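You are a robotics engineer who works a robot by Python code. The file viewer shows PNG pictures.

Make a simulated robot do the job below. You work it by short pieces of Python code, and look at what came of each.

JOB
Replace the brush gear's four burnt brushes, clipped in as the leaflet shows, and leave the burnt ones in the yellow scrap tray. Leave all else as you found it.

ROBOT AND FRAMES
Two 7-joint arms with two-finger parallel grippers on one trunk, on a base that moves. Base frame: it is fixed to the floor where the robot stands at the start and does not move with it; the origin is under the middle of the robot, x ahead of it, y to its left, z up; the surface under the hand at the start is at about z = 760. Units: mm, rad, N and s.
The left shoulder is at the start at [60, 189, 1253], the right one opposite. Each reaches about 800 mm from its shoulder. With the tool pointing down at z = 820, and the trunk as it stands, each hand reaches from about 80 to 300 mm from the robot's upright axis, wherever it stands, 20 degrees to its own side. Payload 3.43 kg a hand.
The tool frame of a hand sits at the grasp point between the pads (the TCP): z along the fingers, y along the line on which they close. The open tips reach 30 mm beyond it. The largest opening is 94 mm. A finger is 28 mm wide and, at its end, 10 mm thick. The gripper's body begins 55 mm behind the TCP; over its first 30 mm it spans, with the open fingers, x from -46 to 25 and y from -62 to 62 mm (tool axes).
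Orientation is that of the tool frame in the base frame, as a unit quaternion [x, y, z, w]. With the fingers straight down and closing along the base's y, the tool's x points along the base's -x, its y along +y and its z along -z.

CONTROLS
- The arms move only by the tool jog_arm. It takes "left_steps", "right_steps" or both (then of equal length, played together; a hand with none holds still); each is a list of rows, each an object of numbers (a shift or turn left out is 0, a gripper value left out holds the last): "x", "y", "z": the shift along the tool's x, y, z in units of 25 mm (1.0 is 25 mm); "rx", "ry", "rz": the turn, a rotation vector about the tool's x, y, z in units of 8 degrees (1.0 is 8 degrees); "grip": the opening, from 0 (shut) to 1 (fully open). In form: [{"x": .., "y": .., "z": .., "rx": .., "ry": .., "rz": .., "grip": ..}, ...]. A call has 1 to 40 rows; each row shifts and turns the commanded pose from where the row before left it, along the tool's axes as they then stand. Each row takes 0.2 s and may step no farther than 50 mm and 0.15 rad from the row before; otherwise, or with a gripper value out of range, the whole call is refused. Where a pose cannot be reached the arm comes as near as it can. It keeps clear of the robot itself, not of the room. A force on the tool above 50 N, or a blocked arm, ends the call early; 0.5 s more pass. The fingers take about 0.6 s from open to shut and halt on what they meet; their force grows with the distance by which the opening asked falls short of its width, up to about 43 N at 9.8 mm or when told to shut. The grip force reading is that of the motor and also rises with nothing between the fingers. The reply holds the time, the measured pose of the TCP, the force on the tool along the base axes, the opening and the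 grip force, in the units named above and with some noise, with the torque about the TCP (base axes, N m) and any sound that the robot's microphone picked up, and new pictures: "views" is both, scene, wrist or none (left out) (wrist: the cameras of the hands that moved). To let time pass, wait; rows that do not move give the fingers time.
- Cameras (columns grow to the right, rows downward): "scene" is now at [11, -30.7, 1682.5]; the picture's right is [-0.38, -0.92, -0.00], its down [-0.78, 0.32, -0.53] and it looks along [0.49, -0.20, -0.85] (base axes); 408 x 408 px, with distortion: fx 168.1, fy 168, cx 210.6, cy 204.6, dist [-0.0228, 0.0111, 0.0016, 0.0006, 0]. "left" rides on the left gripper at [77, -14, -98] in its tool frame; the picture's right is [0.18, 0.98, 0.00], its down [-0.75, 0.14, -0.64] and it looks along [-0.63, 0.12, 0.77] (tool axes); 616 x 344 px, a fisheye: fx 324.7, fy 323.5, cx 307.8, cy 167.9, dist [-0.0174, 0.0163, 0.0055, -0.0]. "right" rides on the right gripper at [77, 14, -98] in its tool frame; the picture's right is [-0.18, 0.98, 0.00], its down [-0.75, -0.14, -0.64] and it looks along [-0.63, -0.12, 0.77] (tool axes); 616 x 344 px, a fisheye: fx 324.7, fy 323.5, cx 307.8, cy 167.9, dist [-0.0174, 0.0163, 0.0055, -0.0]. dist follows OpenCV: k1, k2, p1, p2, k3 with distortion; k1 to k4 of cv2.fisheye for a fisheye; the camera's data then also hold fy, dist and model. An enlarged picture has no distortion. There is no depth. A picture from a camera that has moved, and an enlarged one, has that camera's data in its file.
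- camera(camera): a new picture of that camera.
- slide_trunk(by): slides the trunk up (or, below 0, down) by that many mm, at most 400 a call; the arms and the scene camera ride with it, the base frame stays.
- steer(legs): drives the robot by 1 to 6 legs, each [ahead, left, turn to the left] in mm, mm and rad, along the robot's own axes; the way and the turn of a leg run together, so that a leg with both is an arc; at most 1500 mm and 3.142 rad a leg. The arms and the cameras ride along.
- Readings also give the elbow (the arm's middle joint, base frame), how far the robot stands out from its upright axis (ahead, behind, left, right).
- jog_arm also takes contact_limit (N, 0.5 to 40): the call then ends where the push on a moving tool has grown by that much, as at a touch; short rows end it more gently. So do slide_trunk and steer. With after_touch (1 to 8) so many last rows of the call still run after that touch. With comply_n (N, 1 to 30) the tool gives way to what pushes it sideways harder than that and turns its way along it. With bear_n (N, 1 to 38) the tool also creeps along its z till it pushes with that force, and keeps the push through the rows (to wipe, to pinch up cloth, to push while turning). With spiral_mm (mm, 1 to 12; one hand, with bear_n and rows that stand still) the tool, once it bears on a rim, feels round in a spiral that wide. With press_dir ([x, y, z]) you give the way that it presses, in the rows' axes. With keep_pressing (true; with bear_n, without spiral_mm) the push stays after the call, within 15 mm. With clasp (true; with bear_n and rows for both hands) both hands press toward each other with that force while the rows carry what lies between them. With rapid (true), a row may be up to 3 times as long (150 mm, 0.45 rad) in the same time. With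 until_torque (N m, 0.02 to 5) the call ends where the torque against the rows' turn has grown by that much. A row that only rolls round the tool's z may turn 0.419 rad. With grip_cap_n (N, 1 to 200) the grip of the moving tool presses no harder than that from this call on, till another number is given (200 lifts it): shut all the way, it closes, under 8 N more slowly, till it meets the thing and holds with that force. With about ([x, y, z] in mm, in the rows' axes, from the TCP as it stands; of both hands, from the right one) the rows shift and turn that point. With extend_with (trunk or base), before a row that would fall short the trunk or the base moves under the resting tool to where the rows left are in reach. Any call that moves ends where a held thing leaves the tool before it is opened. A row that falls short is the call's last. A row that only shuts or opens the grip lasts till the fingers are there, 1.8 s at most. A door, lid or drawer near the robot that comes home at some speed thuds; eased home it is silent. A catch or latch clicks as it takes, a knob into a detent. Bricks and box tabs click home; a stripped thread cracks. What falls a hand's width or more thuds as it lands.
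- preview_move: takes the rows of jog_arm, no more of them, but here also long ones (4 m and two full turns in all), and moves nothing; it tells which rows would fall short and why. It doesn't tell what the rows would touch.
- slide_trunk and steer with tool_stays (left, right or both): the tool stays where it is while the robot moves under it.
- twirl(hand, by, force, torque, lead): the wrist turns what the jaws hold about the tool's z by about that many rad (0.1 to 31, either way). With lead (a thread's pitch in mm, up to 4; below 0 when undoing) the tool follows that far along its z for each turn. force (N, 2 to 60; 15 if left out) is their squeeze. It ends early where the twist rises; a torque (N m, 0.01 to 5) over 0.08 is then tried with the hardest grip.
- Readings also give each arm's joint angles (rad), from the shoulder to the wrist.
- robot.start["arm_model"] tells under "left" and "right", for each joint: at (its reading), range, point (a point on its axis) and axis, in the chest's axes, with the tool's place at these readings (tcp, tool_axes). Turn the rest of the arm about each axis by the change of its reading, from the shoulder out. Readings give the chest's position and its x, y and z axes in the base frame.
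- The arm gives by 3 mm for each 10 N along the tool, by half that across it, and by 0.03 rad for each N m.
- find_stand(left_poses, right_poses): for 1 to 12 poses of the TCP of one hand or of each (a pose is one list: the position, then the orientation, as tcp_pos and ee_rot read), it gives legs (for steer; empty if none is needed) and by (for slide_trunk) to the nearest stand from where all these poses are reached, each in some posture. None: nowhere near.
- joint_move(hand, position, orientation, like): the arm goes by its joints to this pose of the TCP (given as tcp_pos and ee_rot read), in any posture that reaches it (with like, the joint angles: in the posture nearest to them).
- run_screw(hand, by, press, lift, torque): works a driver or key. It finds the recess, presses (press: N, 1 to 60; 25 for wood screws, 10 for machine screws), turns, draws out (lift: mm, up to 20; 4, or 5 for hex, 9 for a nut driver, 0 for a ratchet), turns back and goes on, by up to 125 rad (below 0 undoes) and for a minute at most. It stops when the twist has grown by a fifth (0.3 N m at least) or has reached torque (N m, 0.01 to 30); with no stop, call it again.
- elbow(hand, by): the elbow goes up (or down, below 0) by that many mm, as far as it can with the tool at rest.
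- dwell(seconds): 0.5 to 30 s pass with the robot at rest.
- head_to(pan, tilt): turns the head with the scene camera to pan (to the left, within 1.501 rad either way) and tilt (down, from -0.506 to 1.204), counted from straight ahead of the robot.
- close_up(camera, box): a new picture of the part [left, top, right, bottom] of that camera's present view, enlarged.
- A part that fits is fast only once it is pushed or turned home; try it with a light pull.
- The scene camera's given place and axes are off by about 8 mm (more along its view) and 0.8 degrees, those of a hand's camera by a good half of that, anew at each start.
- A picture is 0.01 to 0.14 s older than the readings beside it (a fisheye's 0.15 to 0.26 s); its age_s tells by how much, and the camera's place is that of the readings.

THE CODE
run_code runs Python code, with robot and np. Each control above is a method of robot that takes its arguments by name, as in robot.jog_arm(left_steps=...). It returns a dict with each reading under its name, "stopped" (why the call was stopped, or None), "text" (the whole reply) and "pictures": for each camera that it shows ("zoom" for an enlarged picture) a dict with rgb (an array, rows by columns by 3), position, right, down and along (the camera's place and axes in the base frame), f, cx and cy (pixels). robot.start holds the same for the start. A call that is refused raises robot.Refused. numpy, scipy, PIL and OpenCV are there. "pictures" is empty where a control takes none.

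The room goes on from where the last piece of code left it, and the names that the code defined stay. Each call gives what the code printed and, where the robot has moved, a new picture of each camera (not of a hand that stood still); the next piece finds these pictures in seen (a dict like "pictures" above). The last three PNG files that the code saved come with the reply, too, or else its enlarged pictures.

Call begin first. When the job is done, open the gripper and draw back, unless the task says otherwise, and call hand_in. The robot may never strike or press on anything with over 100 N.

Request:
begin()

```text
The code runs in /workdir/runs/start0.
t: 0.0
left_tcp_pos: [409.4, -63.6, 1032.6]
left_ee_rot: [0.0, 1.0, 0.001, 0.0]
left_contact_force: [1.1, 0.1, 0.0]
left_wrist_torque: [0.02, 0.02, 0.01]
left_grip_width: 93.8
left_finger_force: 0.1
left_joint angles: [-0.625, 0.656, 0.307, 1.578, 0.0, 0.6, 0.625]
left_elbow: [259.4, 44.2, 1439.8]
right_tcp_pos: [301.8, -383.7, 1066.0]
right_ee_rot: [0.0, 1.0, 0.0, 0.0]
right_contact_force: [-0.1, -0.6, -0.4]
right_wrist_torque: [-0.04, -0.01, 0.02]
right_grip_width: 94.1
right_finger_force: 0.3
right_joint angles: [0.679, 0.065, 0.756, 1.827, 0.0, 0.492, -0.679]
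right_elbow: [176.7, -281.8, 1494.5]
trunk travel left (down, up): [-825.0, 165.0]
robot x, y, heading: [-2.7, -2.8, 0.001]
stands out: [464.0, 230.0, 279.0, 446.0]
chest position: [1.2, -1.2, 1252.4]
chest axes: [[1.0, 0.0, -0.0013], [0.0, 1.0, 0.0013], [0.0013, -0.0013, 1.0]]
head pan, tilt: [-0.393, 1.012]
at 0 s; pictures: scene, right, left
```

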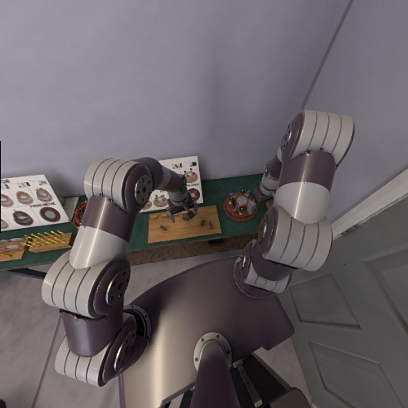

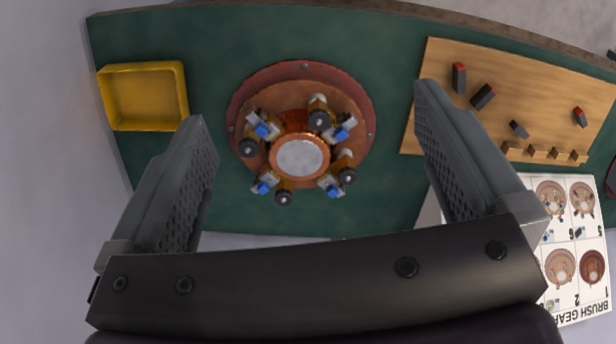

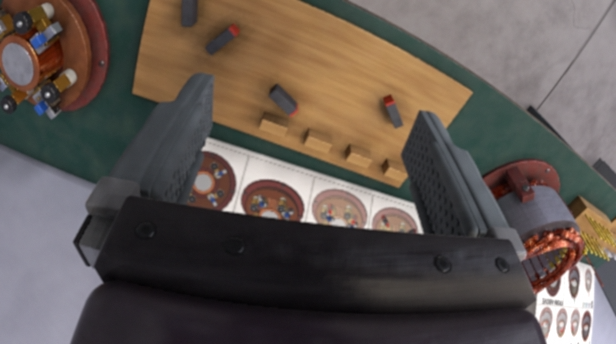

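```python
import json
from PIL import Image
print(robot.start.keys())
for k,v in robot.start.items():
    if k not in('pictures','text','arm_model'): print(k,v)
print(robot.start['arm_model'])
for k,p in robot.start['pictures'].items():
    print(k,{a:(b if a!='rgb' else b.shape) for a,b in p.items()})
def save(p,name,scale=1):
    im=Image.fromarray(p['rgb'] if isinstance(p,dict) else p)
    if scale!=1: im=im.resize((int(im.width*scale),int(im.height*scale)),Image.LANCZOS)
    im.save(name)
r=robot.close_up(camera='right',box=[210,45,390,225]); print(r['text']); save(r['pictures']['zoom'],'a.png')
print({a:(b if a!='rgb' else b.shape) for a,b in r['pictures']['zoom'].items()})
r=robot.close_up(camera='scene',box=[130,150,230,250]); save(r['pictures']['zoom'],'b.png')
r=robot.close_up(camera='right',box=[500,160,616,330]); save(r['pictures']['zoom'],'c.png')
```

```text
dict_keys(['stopped', 'text', 't', 'left_tcp_pos', 'left_ee_rot', 'left_contact_force', 'left_wrist_torque', 'left_grip_width', 'left_finger_force', 'left_joint angles', 'left_elbow', 'right_tcp_pos', 'right_ee_rot', 'right_contact_force', 'right_wrist_torque', 'right_grip_width', 'right_finger_force', 'right_joint angles', 'right_elbow', 'trunk travel left (down, up)', 'robot x, y, heading', 'stands out', 'chest position', 'chest axes', 'head pan, tilt', 'pictures', 'arm_model'])
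stopped None
t 0.0
left_tcp_pos [409.4, -63.6, 1032.6]
left_ee_rot [0.0, 1.0, 0.001, 0.0]
left_contact_force [1.1, 0.1, 0.0]
left_wrist_torque [0.02, 0.02, 0.01]
left_grip_width 93.8
left_finger_force 0.1
left_joint angles [-0.625, 0.656, 0.307, 1.578, 0.0, 0.6, 0.625]
left_elbow [259.4, 44.2, 1439.8]
right_tcp_pos [301.8, -383.7, 1066.0]
right_ee_rot [0.0, 1.0, 0.0, 0.0]
right_contact_force [-0.1, -0.6, -0.4]
right_wrist_torque [-0.04, -0.01, 0.02]
right_grip_width 94.1
right_finger_force 0.3
right_joint angles [0.679, 0.065, 0.756, 1.827, 0.0, 0.492, -0.679]
right_elbow [176.7, -281.8, 1494.5]
trunk travel left (down, up) [-825.0, 165.0]
robot x, y, heading [-2.7, -2.8, 0.001]
stands out [464.0, 230.0, 279.0, 446.0]
chest position [1.2, -1.2, 1252.4]
chest axes [[1.0, 0.0, -0.0013], [0.0, 1.0, 0.0013], [0.0013, -0.0013, 1.0]]
head pan, tilt [-0.393, 1.012]
{'left': {'at': [-0.62413, 0.65659, 0.30665, 1.57708, -0.00017, 0.60092, 0.62413], 'range': [[-2.25147, 2.25147], [-0.31416, 2.70526], [-0.45379, 1.65806], [0.03491, 2.56563], [-2.86234, 2.86234], [-2.00713, 0.95993], [-3.00197, 3.00197]], 'point': [[58.5, 190.3, -99.8], [58.4, 190.5, 0.2], [136.9, 134.0, 126.1], [258.7, 46.4, 188.6], [321.7, 1.0, 137.0], [406.3, -60.0, -14.5], [406.4, -60.1, -84.5]], 'axis': [[-0.0013, 0.0013, 1.0], [0.5843, 0.8115, -0.0003], [0.5843, 0.8115, -0.0003], [0.5843, 0.8115, -0.0003], [-0.4602, 0.3317, 0.8236], [0.5844, 0.8115, -0.0003], [-0.0017, 0.0015, 1.0]], 'slides': [False, False, False, False, False, False, False], 'tcp': [406.7, -60.4, -219.5], 'tool_axes': [[-1.0, 0.0, -0.0017], [0.0, 1.0, -0.0015], [0.0017, -0.0015, -1.0]]}, 'right': {'at': [0.67893, 0.0651, 0.75643, 1.82806, -0.00017, 0.49148, -0.67893], 'range': [[-2.25147, 2.25147], [-0.31416, 2.70526], [-0.45379, 1.65806], [0.03491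, 2.56563], [-2.86234, 2.86234], [-2.00713, 0.95993], [-3.00197, 3.00197]], 'point': [[58.5, -187.3, -99.3], [58.4, -187.2, 0.7], [66.3, -193.5, 159.2], [175.0, -281.2, 242.2], [230.7, -326.1, 182.4], [298.5, -380.9, 20.4], [298.6, -381.0, -49.6]], 'axis': [[0.0013, -0.0013, -1.0], [0.628, 0.7782, -0.0002], [0.628, 0.7782, -0.0002], [0.628, 0.7782, -0.0002], [0.3687, -0.2978, -0.8805], [0.6278, 0.7783, -0.0003], [0.0016, -0.0017, -1.0]], 'slides': [False, False, False, False, False, False, False], 'tcp': [298.8, -381.3, -184.6], 'tool_axes': [[-1.0, -0.0001, -0.0016], [-0.0001, 1.0, -0.0017], [0.0016, -0.0017, -1.0]]}}
scene {'position': array([  11. ,  -30.7, 1682.5]), 'right': array([-3.824e-01, -9.240e-01, -7.000e-04]), 'down': array([-0.7838,  0.3248, -0.5292]), 'along': array([ 0.4893, -0.2018, -0.8485]), 'f': 168.1, 'cx': 210.6, 'cy': 204.6, 'fy': 168.0, 'dist': array([-0.0228,  0.0111,  0.0016,  0.0006,  0.    ]), 'model': 'radial', 'age_s': 0.114, 'rgb': (408, 408, 3)}
right {'position': array([ 225.5, -369. , 1163.7]), 'right': array([1.836e-01, 9.830e-01, 1.000e-04]), 'down': array([ 0.754 , -0.1409,  0.6415]), 'along': array([ 0.6306, -0.1176, -0.7671]), 'f': 324.7, 'cx': 307.8, 'cy': 167.9, 'fy': 323.5, 'dist': array([-0.0174,  0.0163,  0.0055, -0.    ]), 'model': 'fisheye', 'age_s': 0.222, 'rgb': (344, 616, 3)}
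left {'position': array([ 331.8,  -77.7, 1129. ]), 'right': array([-0.1835,  0.983 ,  0.0028]), 'down': array([0.7553, 0.1391, 0.6405]), 'along': array([ 0.6293,  0.1196, -0.7679]), 'f': 324.7, 'cx': 307.8, 'cy': 167.9, 'fy': 323.5, 'dist': array([-0.0174,  0.0163,  0.0055, -0.    ]), 'model': 'fisheye', 'age_s': 0.186, 'rgb': (344, 616, 3)}
3.15 times; it has an f, cx and cy of its own
{'position': array([ 225.5, -369. , 1163.7]), 'right': array([1.836e-01, 9.830e-01, 1.000e-04]), 'down': array([ 0.754 , -0.1409,  0.6415]), 'along': array([ 0.6306, -0.1176, -0.7671]), 'f': 1023.6, 'cx': 335.9, 'cy': 425.4, 'age_s': 0.222, 'rgb': (616, 616, 3)}
at 0 s; pictures: a.png, b.png, c.png
```

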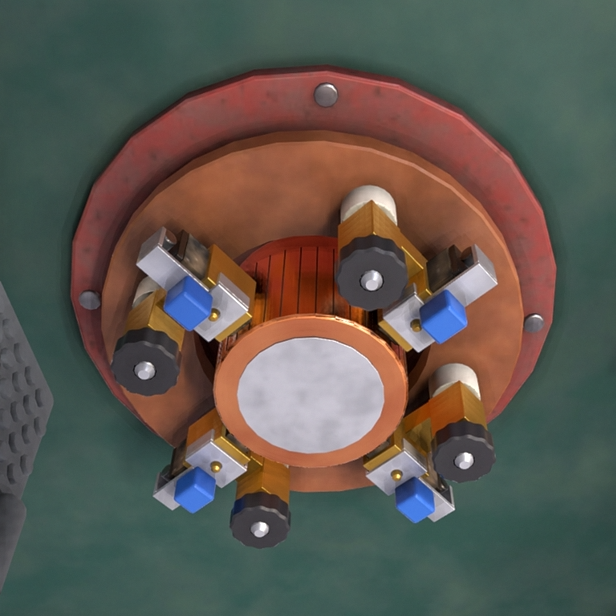

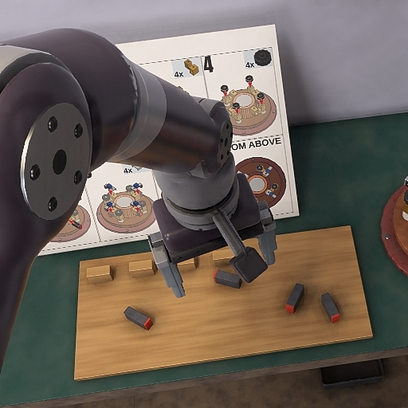

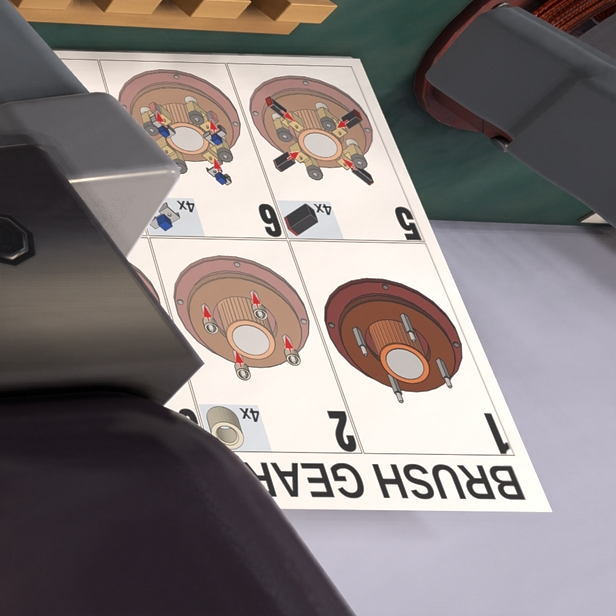

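```python
from scipy.spatial.transform import Rotation as Rot, Slerp
import cv2, time
S={'last':robot.start}
def upd(r):
    if 'left_tcp_pos' in r or 'right_tcp_pos' in r:
        S['last']={**S['last'],**{k:v for k,v in r.items() if k!='pictures'}}
    return r
def pose(h):
    r=S['last']; return np.array(r[h+'_tcp_pos'],float), Rot.from_quat(r[h+'_ee_rot'])
def brief(r,h):
    print('t',r.get('t'),h,'pos',r[h+'_tcp_pos'],'q',r[h+'_ee_rot'],'F',r[h+'_contact_force'],'T',r[h+'_wrist_torque'],'w',r[h+'_grip_width'],'ff',r[h+'_finger_force'],'stop',r['stopped'])
    for k in r:
        if 'sound' in k or 'heard' in k: print(k,r[k])
def rows_between(p0,R0,p1,R1,step=25,astep=0.12,n=None):
    d=np.linalg.norm(p1-p0); rv=(R0.inv()*R1).as_rotvec(); a=np.linalg.norm(rv)
    if n is None: n=max(1,int(np.ceil(d/step)),int(np.ceil(a/astep)))
    rows=[];R=R0
    for i in range(n):
        dl=R.inv().apply((p1-p0)/n)/25
        rr=rv/n/np.radians(8)
        rows.append(dict(x=float(dl[0]),y=float(dl[1]),z=float(dl[2]),rx=float(rr[0]),ry=float(rr[1]),rz=float(rr[2])))
        R=R*Rot.from_rotvec(rv/n)
    return rows
DOWN=Rot.from_quat([0,1,0,0])
def ori(yaw=0,pitch=0,roll=0):
    # yaw about base z (deg), pitch>0: fingers point toward the (yawed) +x
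    return Rot.from_euler('z',yaw,degrees=True)*Rot.from_euler('y',-pitch,degrees=True)*Rot.from_euler('x',roll,degrees=True)*DOWN
def goto(h,p,R=None,step=25,astep=0.12,grip=None,views='none',quiet=False,**kw):
    p0,R0=pose(h)
    if R is None: R=R0
    rows=rows_between(p0,R0,np.array(p,float),R,step,astep)
    if grip is not None: rows[0]['grip']=grip
    while rows:
        r=upd(robot.jog_arm(**{h+'_steps':rows[:40]},views=views,**kw)); rows=rows[40:]
        if r['stopped']: break
    if not quiet: brief(r,h)
    return r
def preview(h,p,R):
    p0,R0=pose(h)
    rows=rows_between(p0,R0,np.array(p,float),R,40,0.14)
    print(robot.preview_move(**{h+'_steps':rows})['text'])
preview('left',[330,-20,1050],ori(0,25))
r=goto('left',[330,-20,1050],ori(0,25),views='both')
print(r['text'])
```

```text
every row is in reach
t 1.4 left pos [330.7, -20.2, 1048.5] q [0.002, 0.976, 0.0, 0.216] F [-0.3, 0.4, -0.4] T [0.01, 0.01, 0.05] w 93.8 ff 0.1 stop None
t: 1.4
left_tcp_pos: [330.7, -20.2, 1048.5]
left_ee_rot: [0.002, 0.976, 0.0, 0.216]
left_contact_force: [-0.3, 0.4, -0.4]
left_wrist_torque: [0.01, 0.01, 0.05]
left_grip_width: 93.8
left_finger_force: 0.1
left_joint angles: [-0.848, -0.12, 1.119, 1.719, -1.213, 0.346, 1.99]
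left_elbow: [147.9, 86.8, 1466.7]
right_tcp_pos: [302.2, -385.4, 1065.9]
right_ee_rot: [0.0, 1.0, 0.0, 0.0]
right_contact_force: [-0.2, -0.1, 0.5]
right_wrist_torque: [0.01, 0.02, 0.0]
right_grip_width: 94.1
right_finger_force: 0.1
right_joint angles: [0.681, 0.068, 0.756, 1.826, 0.0, 0.494, -0.681]
right_elbow: [179.7, -284.1, 1494.2]
left joints allow a turn about the tool's z of: [5.76, -1.222]
trunk travel left (down, up): [-825.0, 165.0]
robot x, y, heading: [-2.7, -2.8, 0.001]
stands out: [357.0, 230.0, 283.0, 447.0]
chest position: [1.0, -1.3, 1252.4]
chest axes: [[1.0, 0.0, -0.0011], [0.0, 1.0, 0.0014], [0.0011, -0.0014, 1.0]]
head pan, tilt: [-0.393, 1.011]
at 1 s; pictures: scene, left
```

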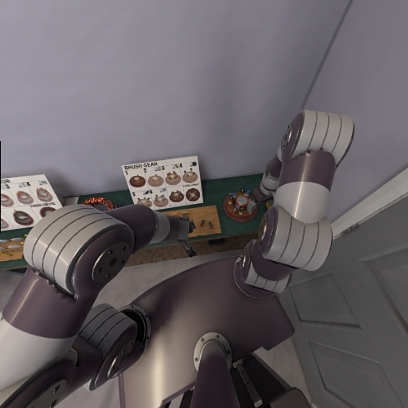

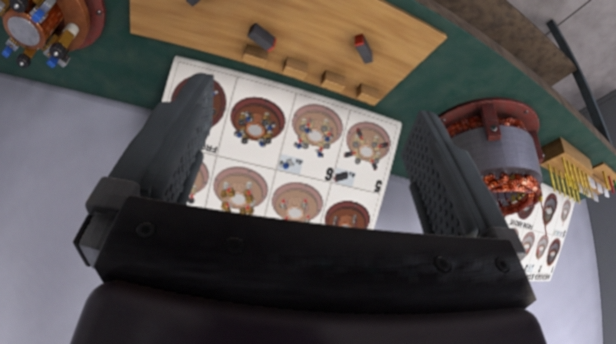

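```python
def zoom(cam,box,name=None,rot=False,scale=1):
    r=robot.close_up(camera=cam,box=[float(b) for b in box]); z=r['pictures']['zoom']
    if name: save(z['rgb'][::-1,::-1] if rot else z['rgb'],name,scale)
    return z
zoom('scene',[118,145,208,220],'a.png',scale=2.5)
zoom('left',[285,95,405,200],'b.png',rot=True,scale=1.6)
zoom('left',[190,70,300,180],'c.png',rot=True,scale=1.6)
```

```text
at 1 s; pictures: a.png, b.png, c.png
```

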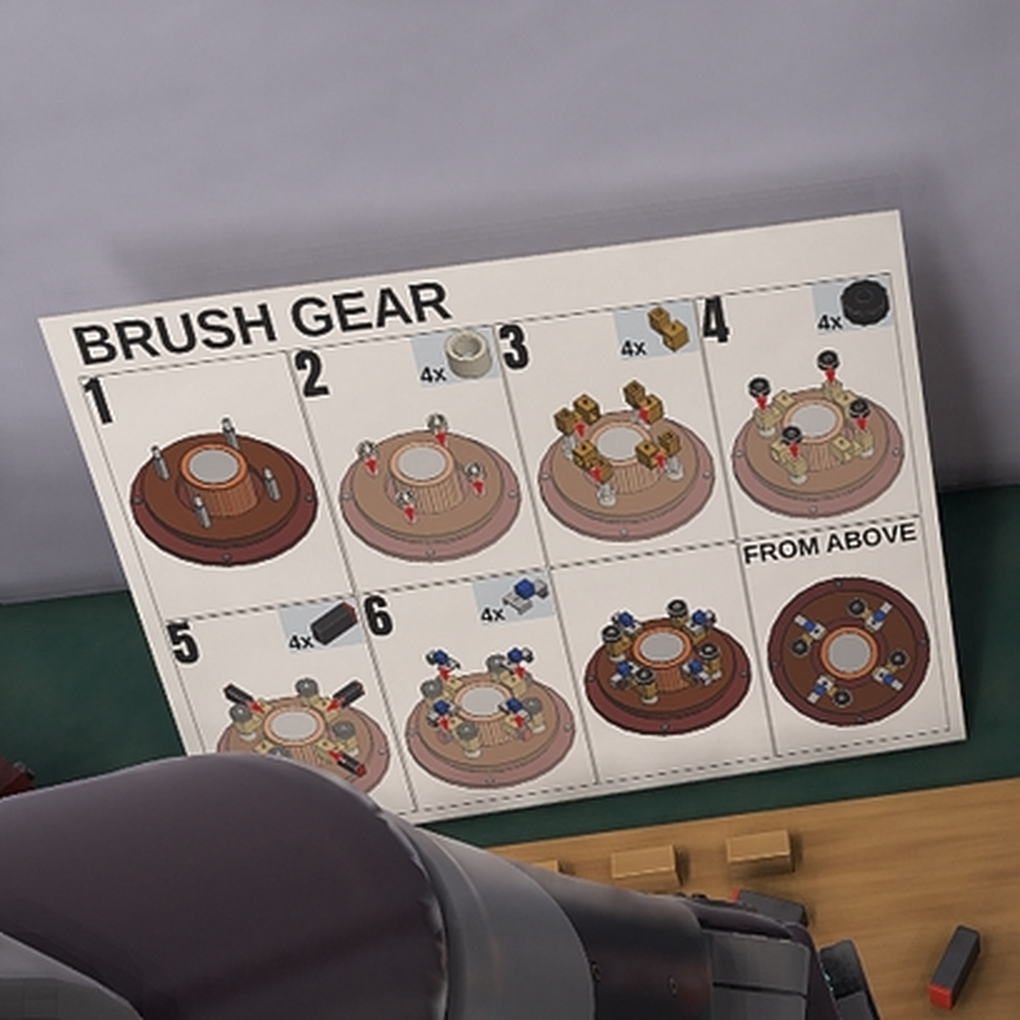

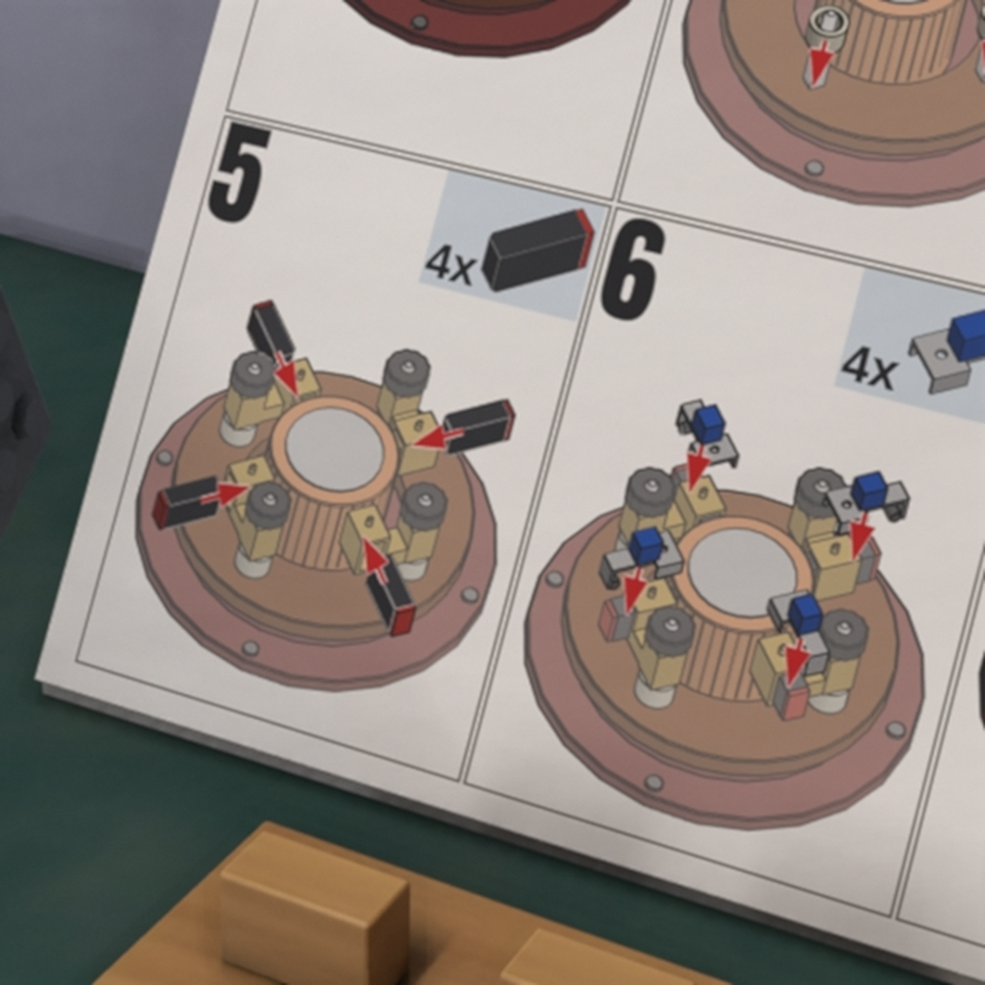

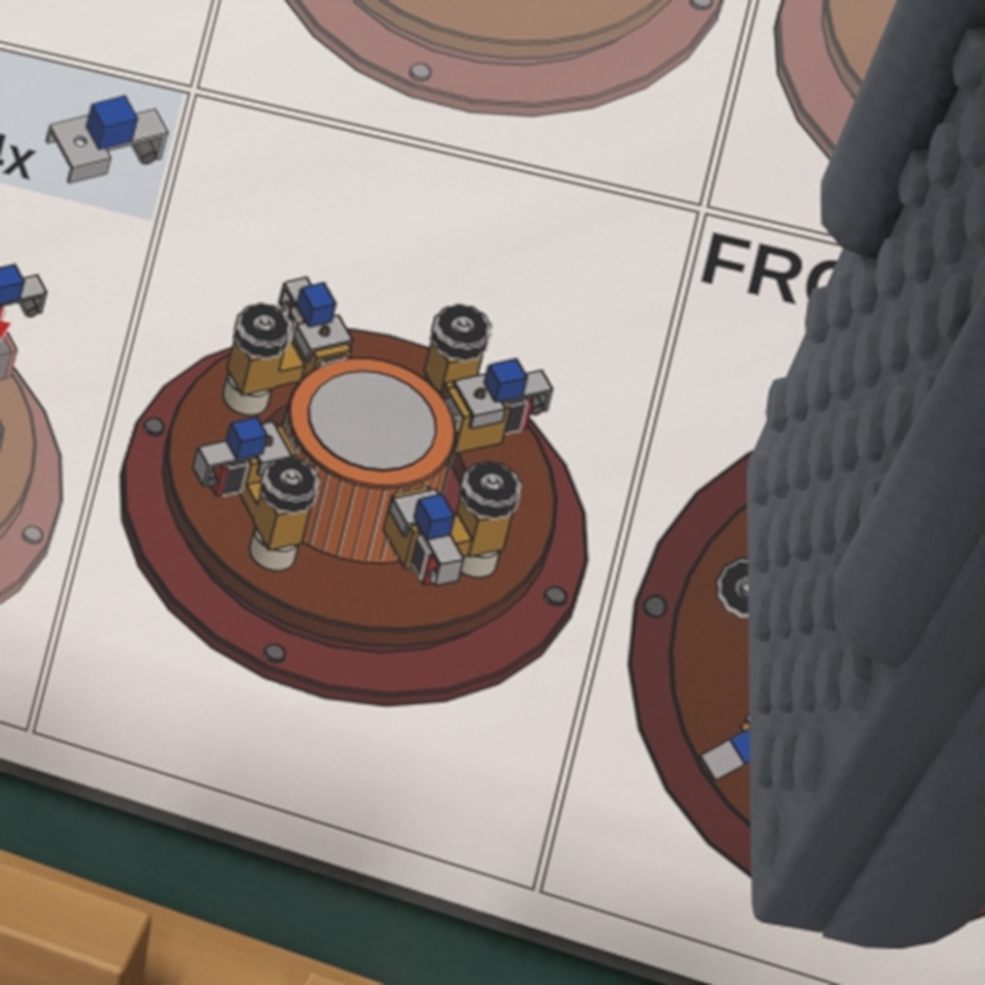

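```python
def ray(p,u,v):
    f=p['f'];fy=p.get('fy',f)
    m=p.get('model')
    if m=='fisheye':
        K=np.array([[f,0,p['cx']],[0,fy,p['cy']],[0,0,1.]])
        x,y=cv2.fisheye.undistortPoints(np.array([[[u,v]]],float),K,np.array(p['dist'],float))[0,0]
    elif m=='radial':
        K=np.array([[f,0,p['cx']],[0,fy,p['cy']],[0,0,1.]])
        x,y=cv2.undistortPoints(np.array([[[u,v]]],float),K,np.array(p['dist'],float))[0,0]
    else:
        x=(u-p['cx'])/f;y=(v-p['cy'])/fy
    d=x*np.array(p['right'])+y*np.array(p['down'])+np.array(p['along'])
    return np.array(p['position'],float),d/np.linalg.norm(d)
def onz(p,u,v,z):
    o,d=ray(p,u,v); return o+d*(z-o[2])/d[2]
def proj(p,X):
    X=np.atleast_2d(np.array(X,float))-np.array(p['position'])
    c=np.stack([X@np.array(p['right']),X@np.array(p['down']),X@np.array(p['along'])],1)
    f=p['f'];fy=p.get('fy',f);m=p.get('model')
    K=np.array([[f,0,p['cx']],[0,fy,p['cy']],[0,0,1.]])
    if m=='fisheye':
        return cv2.fisheye.projectPoints(c[None],np.zeros(3),np.zeros(3),K,np.array(p['dist'],float))[0][0]
    if m=='radial':
        return cv2.projectPoints(c,np.zeros(3),np.zeros(3),K,np.array(p['dist'],float))[0][:,0]
    return np.stack([c[:,0]/c[:,2]*f+p['cx'],c[:,1]/c[:,2]*fy+p['cy']],1)
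def tri(obs):
    A=np.zeros((3,3));b=np.zeros(3);rs=[]
    for p,u,v in obs:
        o,d=ray(p,u,v);M=np.eye(3)-np.outer(d,d);A+=M;b+=M@o;rs.append((o,M))
    X=np.linalg.solve(A,b)
    return X,[round(float(np.linalg.norm(M@(X-o))),2) for o,M in rs]
np.set_printoptions(precision=1,suppress=True)
L=seen['left'];R0=robot.start['pictures']['right'];L0=robot.start['pictures']['left']
print('leaflet bottom corners',onz(L,175,56,760),onz(L,402,121,760))
print('gear bolts',[onz(R0,u,v,768) for u,v in[(305,66),(231,129),(370,135)]])
print('comm top',tri([(R0,299,157),(L0,16,61)]))
print('tray',[onz(R0,u,v,780) for u,v in[(97,69),(182,61),(188,118),(111,130)]])
print('brushes',[onz(R0,u,v,775) for u,v in[(459,77),(482,97),(519,129),(580,117)]])
print('brushes',[onz(L0,u,v,775) for u,v in[(190,10),(222,39),(283,99),(392,111)]])
print('blocks',[onz(L0,u,v,775) for u,v in[(274,124),(318,141),(358,155),(395,170)]])
print('board',[onz(L0,u,v,765) for u,v in[(133,92),(473,92),(398,187)]],[onz(R0,u,v,765) for u,v in[(428,37),(400,153)]])
print('table front edge',[onz(R0,u,v,760) for u,v in[(85,18),(300,5),(520,38)]],'back',[onz(R0,u,v,760) for u,v in[(210,231),(340,238)]])
```

```text
leaflet bottom corners [ 598.4 -213.1  760. ] [681.3 197.3 760. ]
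gear bolts [array([ 380.6, -401.6,  768. ]), array([ 456.1, -527.3,  768. ]), array([ 504.9, -327. ,  768. ])]
comm top (array([ 474.6, -426.7,  830.3]), [3.78, 3.78])
tray [array([ 302.8, -691.1,  780. ]), array([ 332.1, -555.2,  780. ]), array([ 417.2, -579.7,  780. ]), array([ 405.1, -722.7,  780. ])]
brushes [array([ 422. , -193.3,  775. ]), array([ 458.3, -152.6,  775. ]), array([526.5, -70.5, 775. ]), array([517.4,  71. , 775. ])]
brushes [array([ 420.1, -193.4,  775. ]), array([ 451.8, -153.2,  775. ]), array([519. , -72.6, 775. ]), array([509. ,  65.8, 775. ])]
blocks [array([557.2, -78.9, 775. ]), array([573.4, -17.8, 775. ]), array([586.3,  41.6, 775. ]), array([602.7, 103.9, 775. ])]
board [array([ 540.7, -279. ,  765. ]), array([458.3, 173.5, 765. ]), array([643.1, 126.8, 765. ])] [array([ 363.2, -235.8,  765. ]), array([ 549.7, -280.7,  765. ])]
table front edge [array([ 226.5, -690. ,  760. ]), array([ 300.6, -392.6,  760. ]), array([373.2, -86.1, 760. ])] back [array([ 686.7, -658.8,  760. ]), array([ 752.3, -400.8,  760. ])]
at 1 s; pictures: none, as the robot has not moved
```

```python
preview('left',[500,50,930],ori(-12,22))
r=goto('left',[500,50,930],ori(-12,22),views='wrist')
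```

```text
every row is in reach
t 4.5 left pos [498.7, 51.6, 930.9] q [0.101, 0.976, -0.02, 0.19] F [0.3, 0.3, 0.2] T [0.0, -0.03, 0.01] w 93.8 ff 0.1 stop None
at 4 s; pictures: scene, left
```

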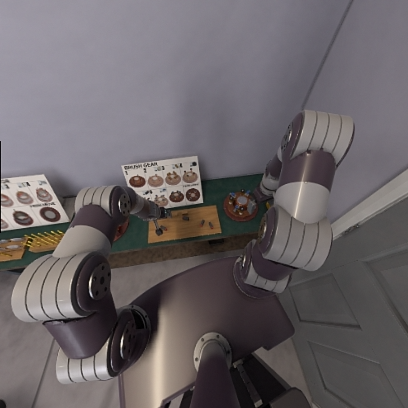

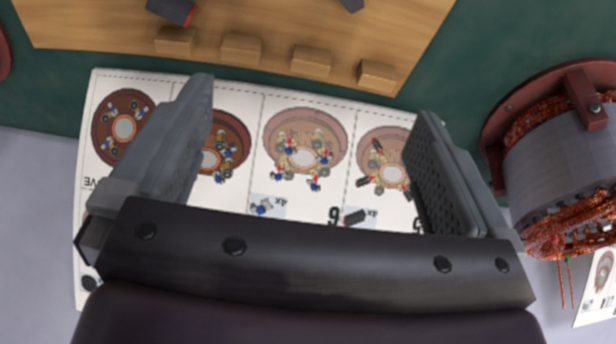

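```python
L1=seen['left']
zoom('left',[240,180,300,230],'a.png',rot=True,scale=1.5)
zoom('left',[260,105,350,200],'b.png',rot=True,scale=1.6)
zoom('left',[330,190,385,235],'c.png',rot=True,scale=1.3)
```

```text
at 4 s; pictures: a.png, b.png, c.png
```

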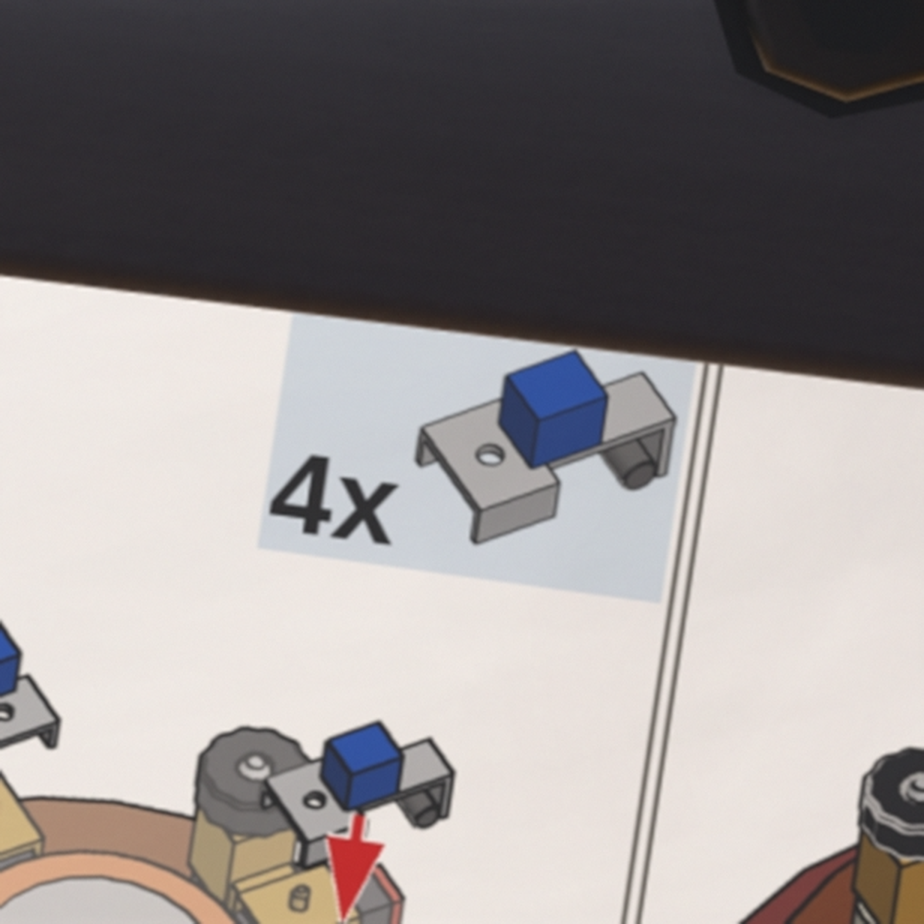

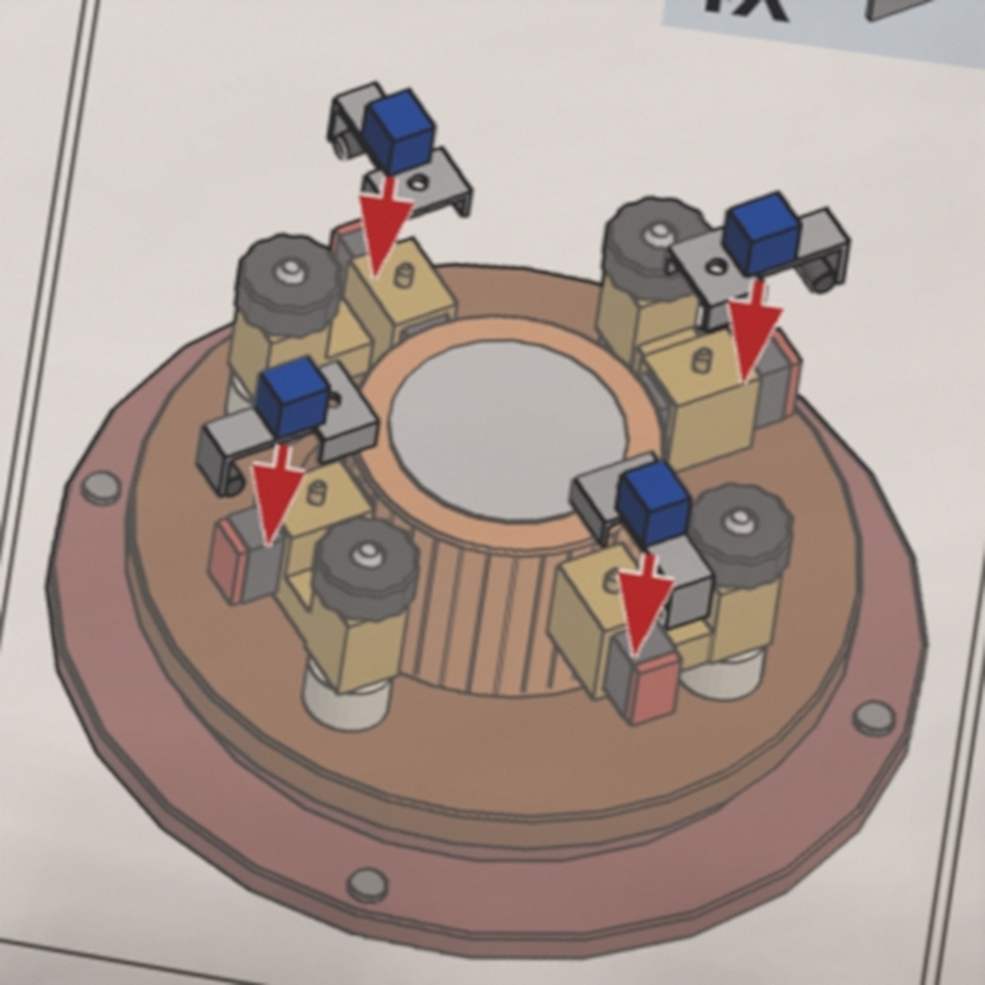

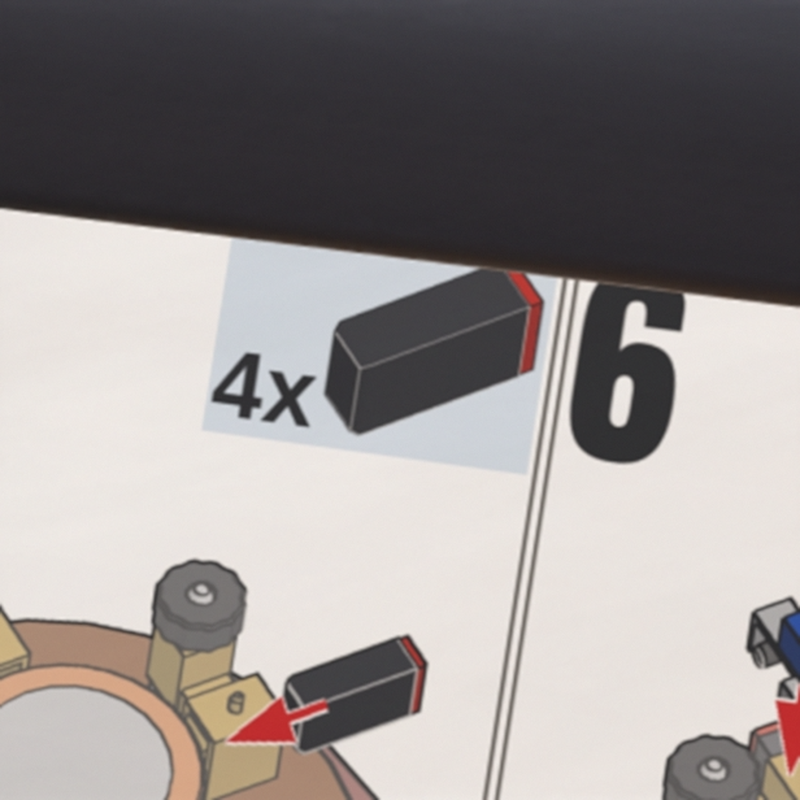

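```python
r=goto('left',[380,150,1130],ori(0,0))
G=np.array([475,-425,0.])
def quat(R): return [float(x) for x in R.as_quat()]
poses=[]
for yaw in (-150,-60,30,120):
    d=np.array([np.cos(np.radians(yaw)),np.sin(np.radians(yaw)),0])
    poses.append(list(G-d*110+[0,0,835])+quat(ori(yaw)))
    poses.append(list(G-d*50+[0,0,930])+quat(ori(yaw)))
poses.append([420,-193,790]+quat(ori(0)))
poses.append([510,68,790]+quat(ori(0)))
poses.append([600,104,800]+quat(ori(0)))
poses.append([365,-640,820]+quat(ori(0)))
poses=[[float(x) for x in p] for p in poses]
print(robot.find_stand(right_poses=poses)['text'])
print(robot.find_stand(right_poses=poses[:9]+poses[11:])['text'])
```

```text
t 8.0 left pos [379.6, 149.9, 1131.4] q [0.001, 1.0, -0.003, 0.002] F [0.0, -0.4, -0.7] T [0.0, 0.03, -0.02] w 93.8 ff 0.1 stop None
legs: [[150.0, 0.0, 0.0], [0.0, 0.0, 0.262]]
by: -100.0
legs: [[150.0, -75.0, 0.0]]
by: 0.0
at 8 s; pictures: scene, left
```

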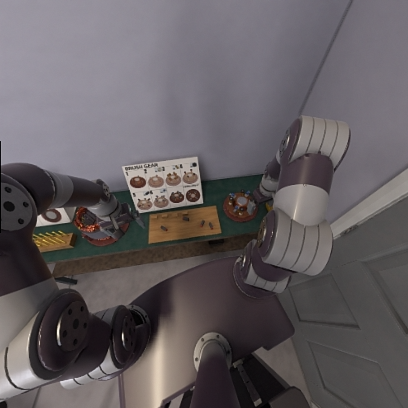

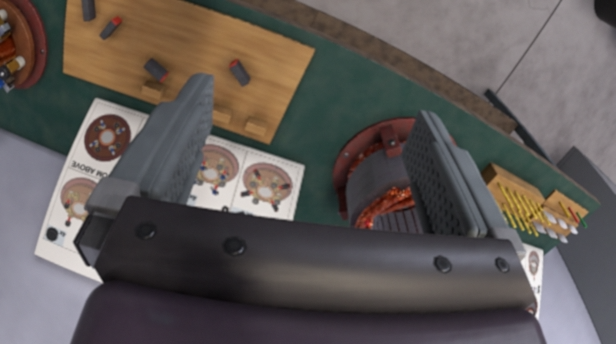

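```python
from scipy.optimize import least_squares
AM=robot.start['arm_model']
def fk(h,q,chest=None,allp=False):
    m=AM[h];R=np.eye(3);t=np.zeros(3);pts=[]
    for i in range(7):
        a=np.array(m['axis'][i]);a=a/np.linalg.norm(a);p=np.array(m['point'][i])
        pts.append(R@p+t)
        Ri=Rot.from_rotvec(a*(q[i]-m['at'][i])).as_matrix()
        t=t+R@(p-Ri@p);R=R@Ri
    P=R@np.array(m['tcp'])+t; O=R@np.array(m['tool_axes']).T
    if chest is None:
        c=np.array(S['last']['chest position']);A=np.array(S['last']['chest axes']).T
    else: c,A=chest
    if allp: return [A@x+c for x in pts]+[A@P+c]
    return A@P+c,Rot.from_matrix(A@O)
def ik(h,p,R,q0=None,chest=None):
    rg=np.array(AM[h]['range'])
    if q0 is None:q0=np.array(S['last'][h+'_joint angles'])
    q0=np.clip(q0,rg[:,0]+1e-3,rg[:,1]-1e-3)
    def f(q):
        P,O=fk(h,q,chest);return np.r_[P-p,300*(O.inv()*R).as_rotvec(),0.5*(q-q0)]
    s=least_squares(f,q0,bounds=(rg[:,0],rg[:,1]));return s.x,np.linalg.norm(s.fun[:6])
print(fk('right',S['last']['right_joint angles'])[0],S['last']['right_tcp_pos'])
np.set_printoptions(precision=2,suppress=True)
for bx,by,th,dz in[(0,0,0,-150),(80,-20,0,-100),(80,-20,-0.24,-100),(80,-20,-0.24,-180)]:
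    ch=(np.array([bx,by,1252+dz]),Rot.from_euler('z',th).as_matrix())
    print(bx,by,th,dz)
    for P in poses:
        q,e=ik('right',np.array(P[:3]),Rot.from_quat(P[3:]),chest=ch)
        print('  ',np.array(P[:3]),q,round(e,1))
zoom('left',[120,10,270,110],'a.png',scale=1.5)
```

```text
[ 299.2 -382.7 1067.4] [301.0, -382.6, 1065.5]
0 0 0 -150
   [ 570.26 -370.    835.  ] [0.34 1.1  0.3  0.8  0.   0.95 2.27] 0.0
   [ 518.3 -400.   930. ] [0.43 0.76 0.33 1.1  0.   0.96 2.18] 0.0
   [ 420.   -329.74  835.  ] [0.38 0.45 0.8  1.4  0.   0.49 0.67] 0.0
   [ 450.  -381.7  930. ] [0.46 0.42 0.62 1.3  0.   0.8  0.59] 0.0
   [ 379.74 -480.    835.  ] [ 0.74  0.61  0.69  1.24  0.    0.6  -1.26] 0.0
   [ 431.7 -450.   930. ] [ 0.61  0.5   0.58  1.23  0.    0.85 -1.14] 0.0
   [ 530.   -520.26  835.  ] [ 0.61  1.4  -0.21  0.96  0.    0.96 -2.71] 13.1
   [ 500.  -468.3  930. ] [ 0.57  1.06 -0.21  1.33  0.    0.96 -2.66] 1.5
   [ 420. -193.  790.] [ 0.02  0.5   0.89  1.41  0.    0.34 -0.02] 0.0
   [510.  68. 790.] [-0.51  1.07  0.4   0.87  0.    0.8   0.51] 0.0
   [600. 104. 800.] [-0.49  1.55 -0.21  0.76  0.    0.96  0.49] 35.7
   [ 365. -640.  820.] [ 0.98  1.15  0.28  0.77 -0.    0.95 -0.98] 0.0
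80 -20 0 -100
   [ 570.26 -370.    835.  ] [0.36 0.84 0.61 1.09 0.   0.6  2.26] 0.0
   [ 518.3 -400.   930. ] [0.47 0.47 0.69 1.32 0.   0.67 2.15] 0.0
   [ 420.   -329.74  835.  ] [0.41 0.36 1.02 1.56 0.   0.2  0.63] 0.0
   [ 450.  -381.7  930. ] [0.51 0.24 0.83 1.56 0.   0.52 0.54] 0.0
   [ 379.74 -480.    835.  ] [ 0.85  0.52  0.89  1.4  -0.    0.34 -1.37] 0.0
   [ 431.7 -450.   930. ] [ 0.69  0.32  0.79  1.47  0.    0.57 -1.22] 0.0
   [ 530.   -520.26  835.  ] [ 0.67  1.01  0.47  0.94  0.    0.73 -2.77] 0.0
   [ 500.  -468.3  930. ] [ 0.63  0.55  0.64  1.24  0.    0.72 -2.72] 0.0
   [ 420. -193.  790.] [-0.05  0.57  0.92  1.65  0.36  0.   -0.31] 0.0
   [510.  68. 790.] [-0.64  0.98  0.59  1.02  0.    0.55  0.63] 0.0
   [600. 104. 800.] [-0.59  1.46  0.13  0.6   0.    0.95  0.59] 0.0
   [ 365. -640.  820.] [ 1.09  0.99  0.51  0.97 -0.    0.67 -1.09] 0.0
80 -20 -0.24 -100
   [ 570.26 -370.    835.  ] [0.07 1.01 0.46 0.94 0.   0.73 2.3 ] 0.0
   [ 518.3 -400.   930. ] [0.17 0.62 0.59 1.18 0.   0.76 2.21] 0.0
   [ 420.   -329.74  835.  ] [0.09 0.47 0.93 1.45 0.   0.3  0.71] 0.0
   [ 450.  -381.7  930. ] [0.19 0.36 0.76 1.43 0.   0.6  0.61] 0.0
   [ 379.74 -480.    835.  ] [ 0.5   0.6   0.82  1.32  0.    0.41 -1.27] 0.0
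   [ 431.7 -450.   930. ] [ 0.36  0.42  0.72  1.36  0.    0.64 -1.13] 0.0
   [ 530.   -520.26  835.  ] [ 0.37  1.17  0.33  0.8   0.    0.85 -2.7 ] 0.0
   [ 500.  -468.3  930. ] [ 0.31  0.68  0.54  1.12  0.    0.8  -2.65] 0.0
   [ 420. -193.  790.] [-0.31  0.57  0.98  1.41  0.01  0.18  0.06] 0.0
   [510.  68. 790.] [-0.84  1.16  0.42  0.86  0.    0.7   0.59] 0.0
   [600. 104. 800.] [-0.8   1.68 -0.21  0.66  0.    0.96  0.56] 26.7
   [ 365. -640.  820.] [ 0.76  1.06  0.45  0.91  0.    0.72 -1.  ] 0.0
80 -20 -0.24 -180
   [ 570.26 -370.    835.  ] [0.07 0.81 0.47 1.01 0.   0.84 2.3 ] 0.0
   [ 518.3 -400.   930. ] [0.17 0.48 0.53 1.2  0.   0.93 2.21] 0.0
   [ 420.   -329.74  835.  ] [0.09 0.24 0.87 1.57 0.   0.46 0.71] 0.0
   [ 450.  -381.7  930. ] [0.19 0.21 0.67 1.47 0.   0.79 0.61] 0.0
   [ 379.74 -480.    835.  ] [ 0.5   0.38  0.78  1.43  0.    0.56 -1.27] 0.0
   [ 431.7 -450.   930. ] [ 0.36  0.28  0.64  1.4   0.    0.82 -1.13] 0.0
   [ 530.   -520.26  835.  ] [ 0.37  0.97  0.35  0.87  0.    0.95 -2.7 ] 0.0
   [ 500.  -468.3  930. ] [ 0.31  0.57  0.44  1.17  0.    0.96 -2.65] 0.0
   [ 420. -193.  790.] [-0.31  0.31  0.95  1.56  0.01  0.32  0.06] 0.0
   [510.  68. 790.] [-0.84  0.93  0.47  0.97  0.    0.78  0.59] 0.0
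   [600. 104. 800.] [-0.8   1.45 -0.21  0.88  0.    0.96  0.56] 27.2
   [ 365. -640.  820.] [ 0.76  0.85  0.47  0.99  0.    0.83 -1.  ] 0.0
at 8 s; pictures: a.png
```

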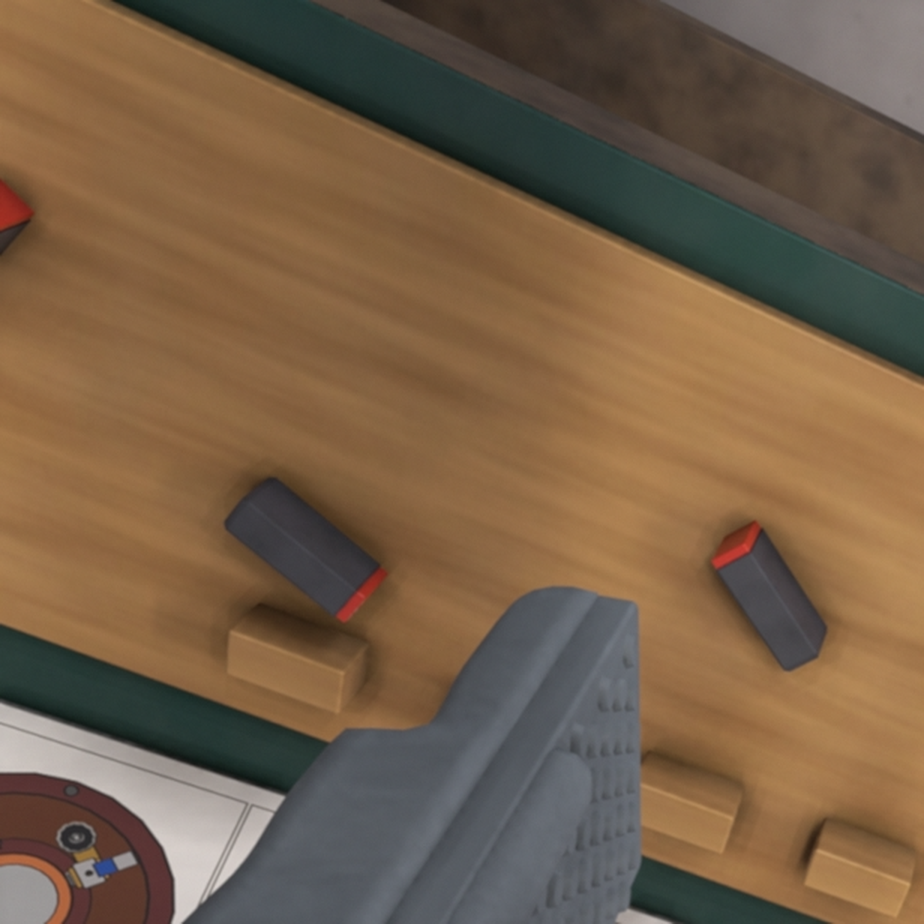

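```python
r=upd(robot.head_to(pan=0,tilt=1.2)); save(r['pictures']['scene'],'a.png',2.2)
print(r['stands out'])
```

```text
[426.0, 230.0, 261.0, 446.0]
at 9 s; pictures: scene, a.png
```

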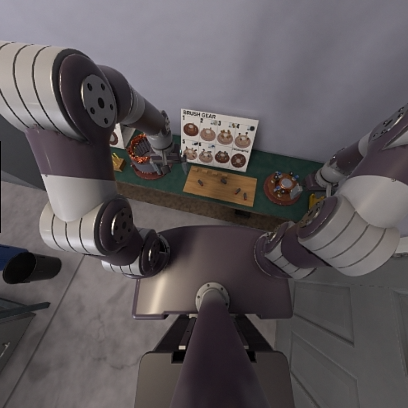

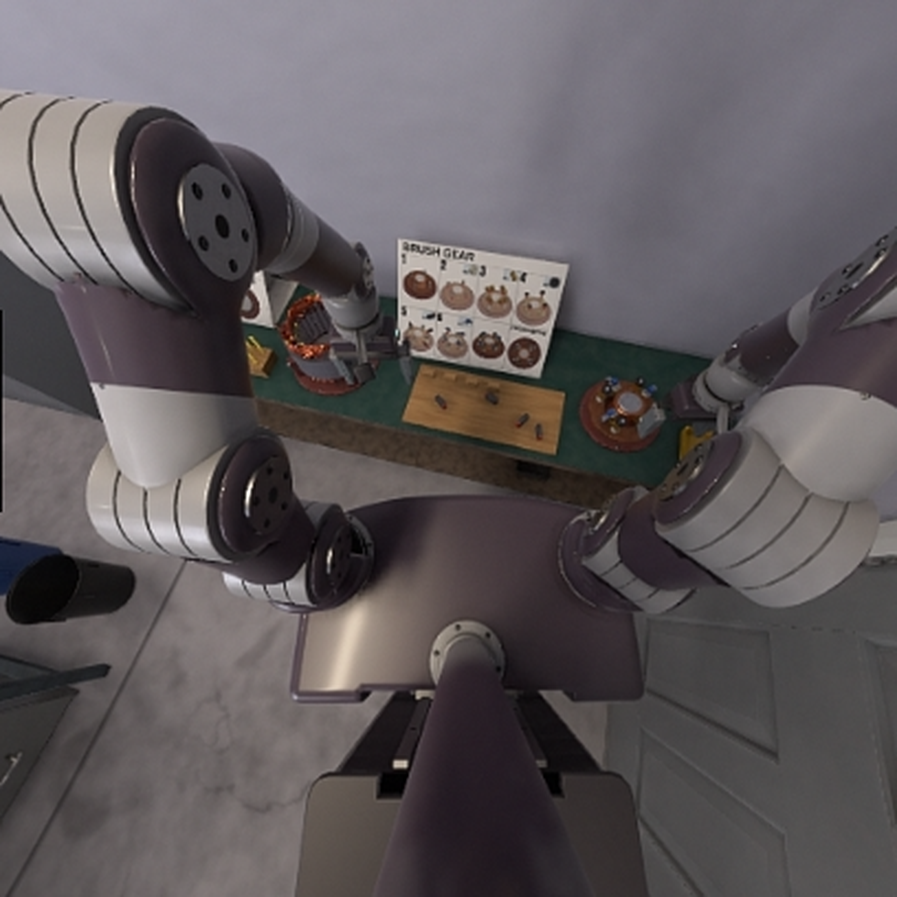

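```python
preview('left',[360,200,1080],ori(-110,-10))
r=goto('left',[360,200,1080],ori(-110,-10),views='wrist')
save(r['pictures']['left'],'a.png',2)
print(r['stands out'])
```

```text
every row is in reach
t 13.0 left pos [358.6, 201.1, 1077.3] q [0.816, 0.571, 0.071, -0.05] F [-1.0, 0.1, 0.8] T [0.01, -0.02, 0.01] w 93.8 ff 0.0 stop None
[423.0, 230.0, 282.0, 446.0]
at 13 s; pictures: scene, left, a.png
```

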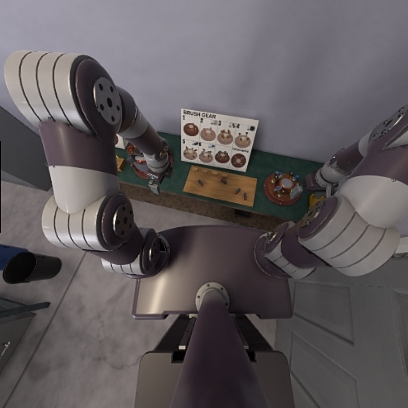

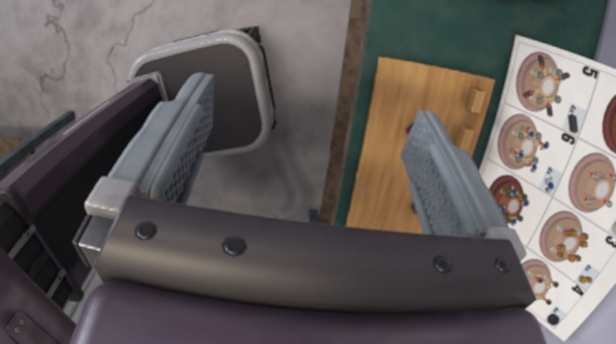

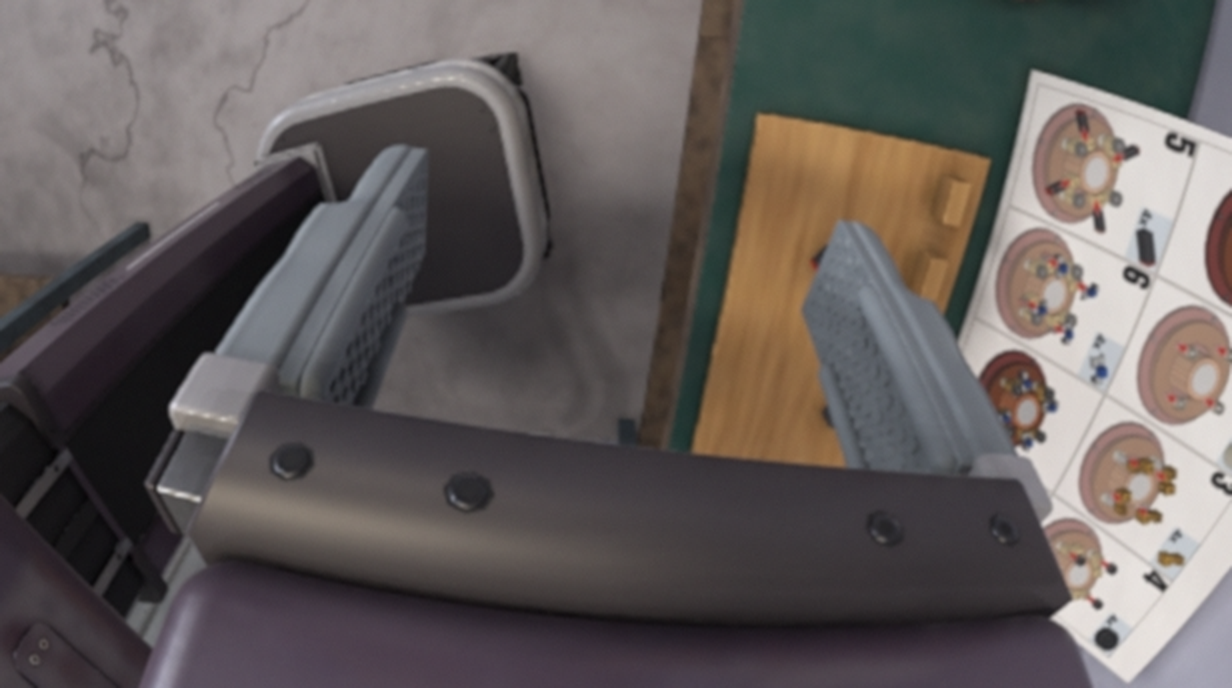

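```python
P=seen['left']
for z in(0,100,200,280):
    print(z,[onz(P,u/2,v/2,z) for u,v in[(520,55),(550,250),(500,300),(640,422),(618,420),(700,0),(645,400)]])
```

```text
0 [array([217.69, 179.67,   0.  ]), array([ 194.13, -208.95,    0.  ]), array([  68.67, -298.52,    0.  ]), array([ 306.  , -666.25,    0.  ]), array([ 256.91, -650.58,    0.  ]), array([550.74, 226.19,   0.  ]), array([ 326.32, -605.74,    0.  ])]
100 [array([230.15, 186.52, 100.  ]), array([ 208.56, -169.39,  100.  ]), array([  93.67, -251.43,  100.  ]), array([ 311.02, -588.22,  100.  ]), array([ 266.07, -573.87,  100.  ]), array([535.17, 229.12, 100.  ]), array([ 329.64, -532.8 ,  100.  ])]
200 [array([242.6 , 193.37, 200.  ]), array([ 223.  , -129.84,  200.  ]), array([ 118.66, -204.34,  200.  ]), array([ 316.05, -510.18,  200.  ]), array([ 275.22, -497.15,  200.  ]), array([519.6 , 232.06, 200.  ]), array([ 332.95, -459.86,  200.  ])]
280 [array([252.56, 198.85, 280.  ]), array([234.55, -98.2 , 280.  ]), array([ 138.66, -166.67,  280.  ]), array([ 320.07, -447.76,  280.  ]), array([ 282.55, -435.78,  280.  ]), array([507.14, 234.41, 280.  ]), array([ 335.6, -401.5,  280. ])]
at 13 s; pictures: none, as the robot has not moved
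```

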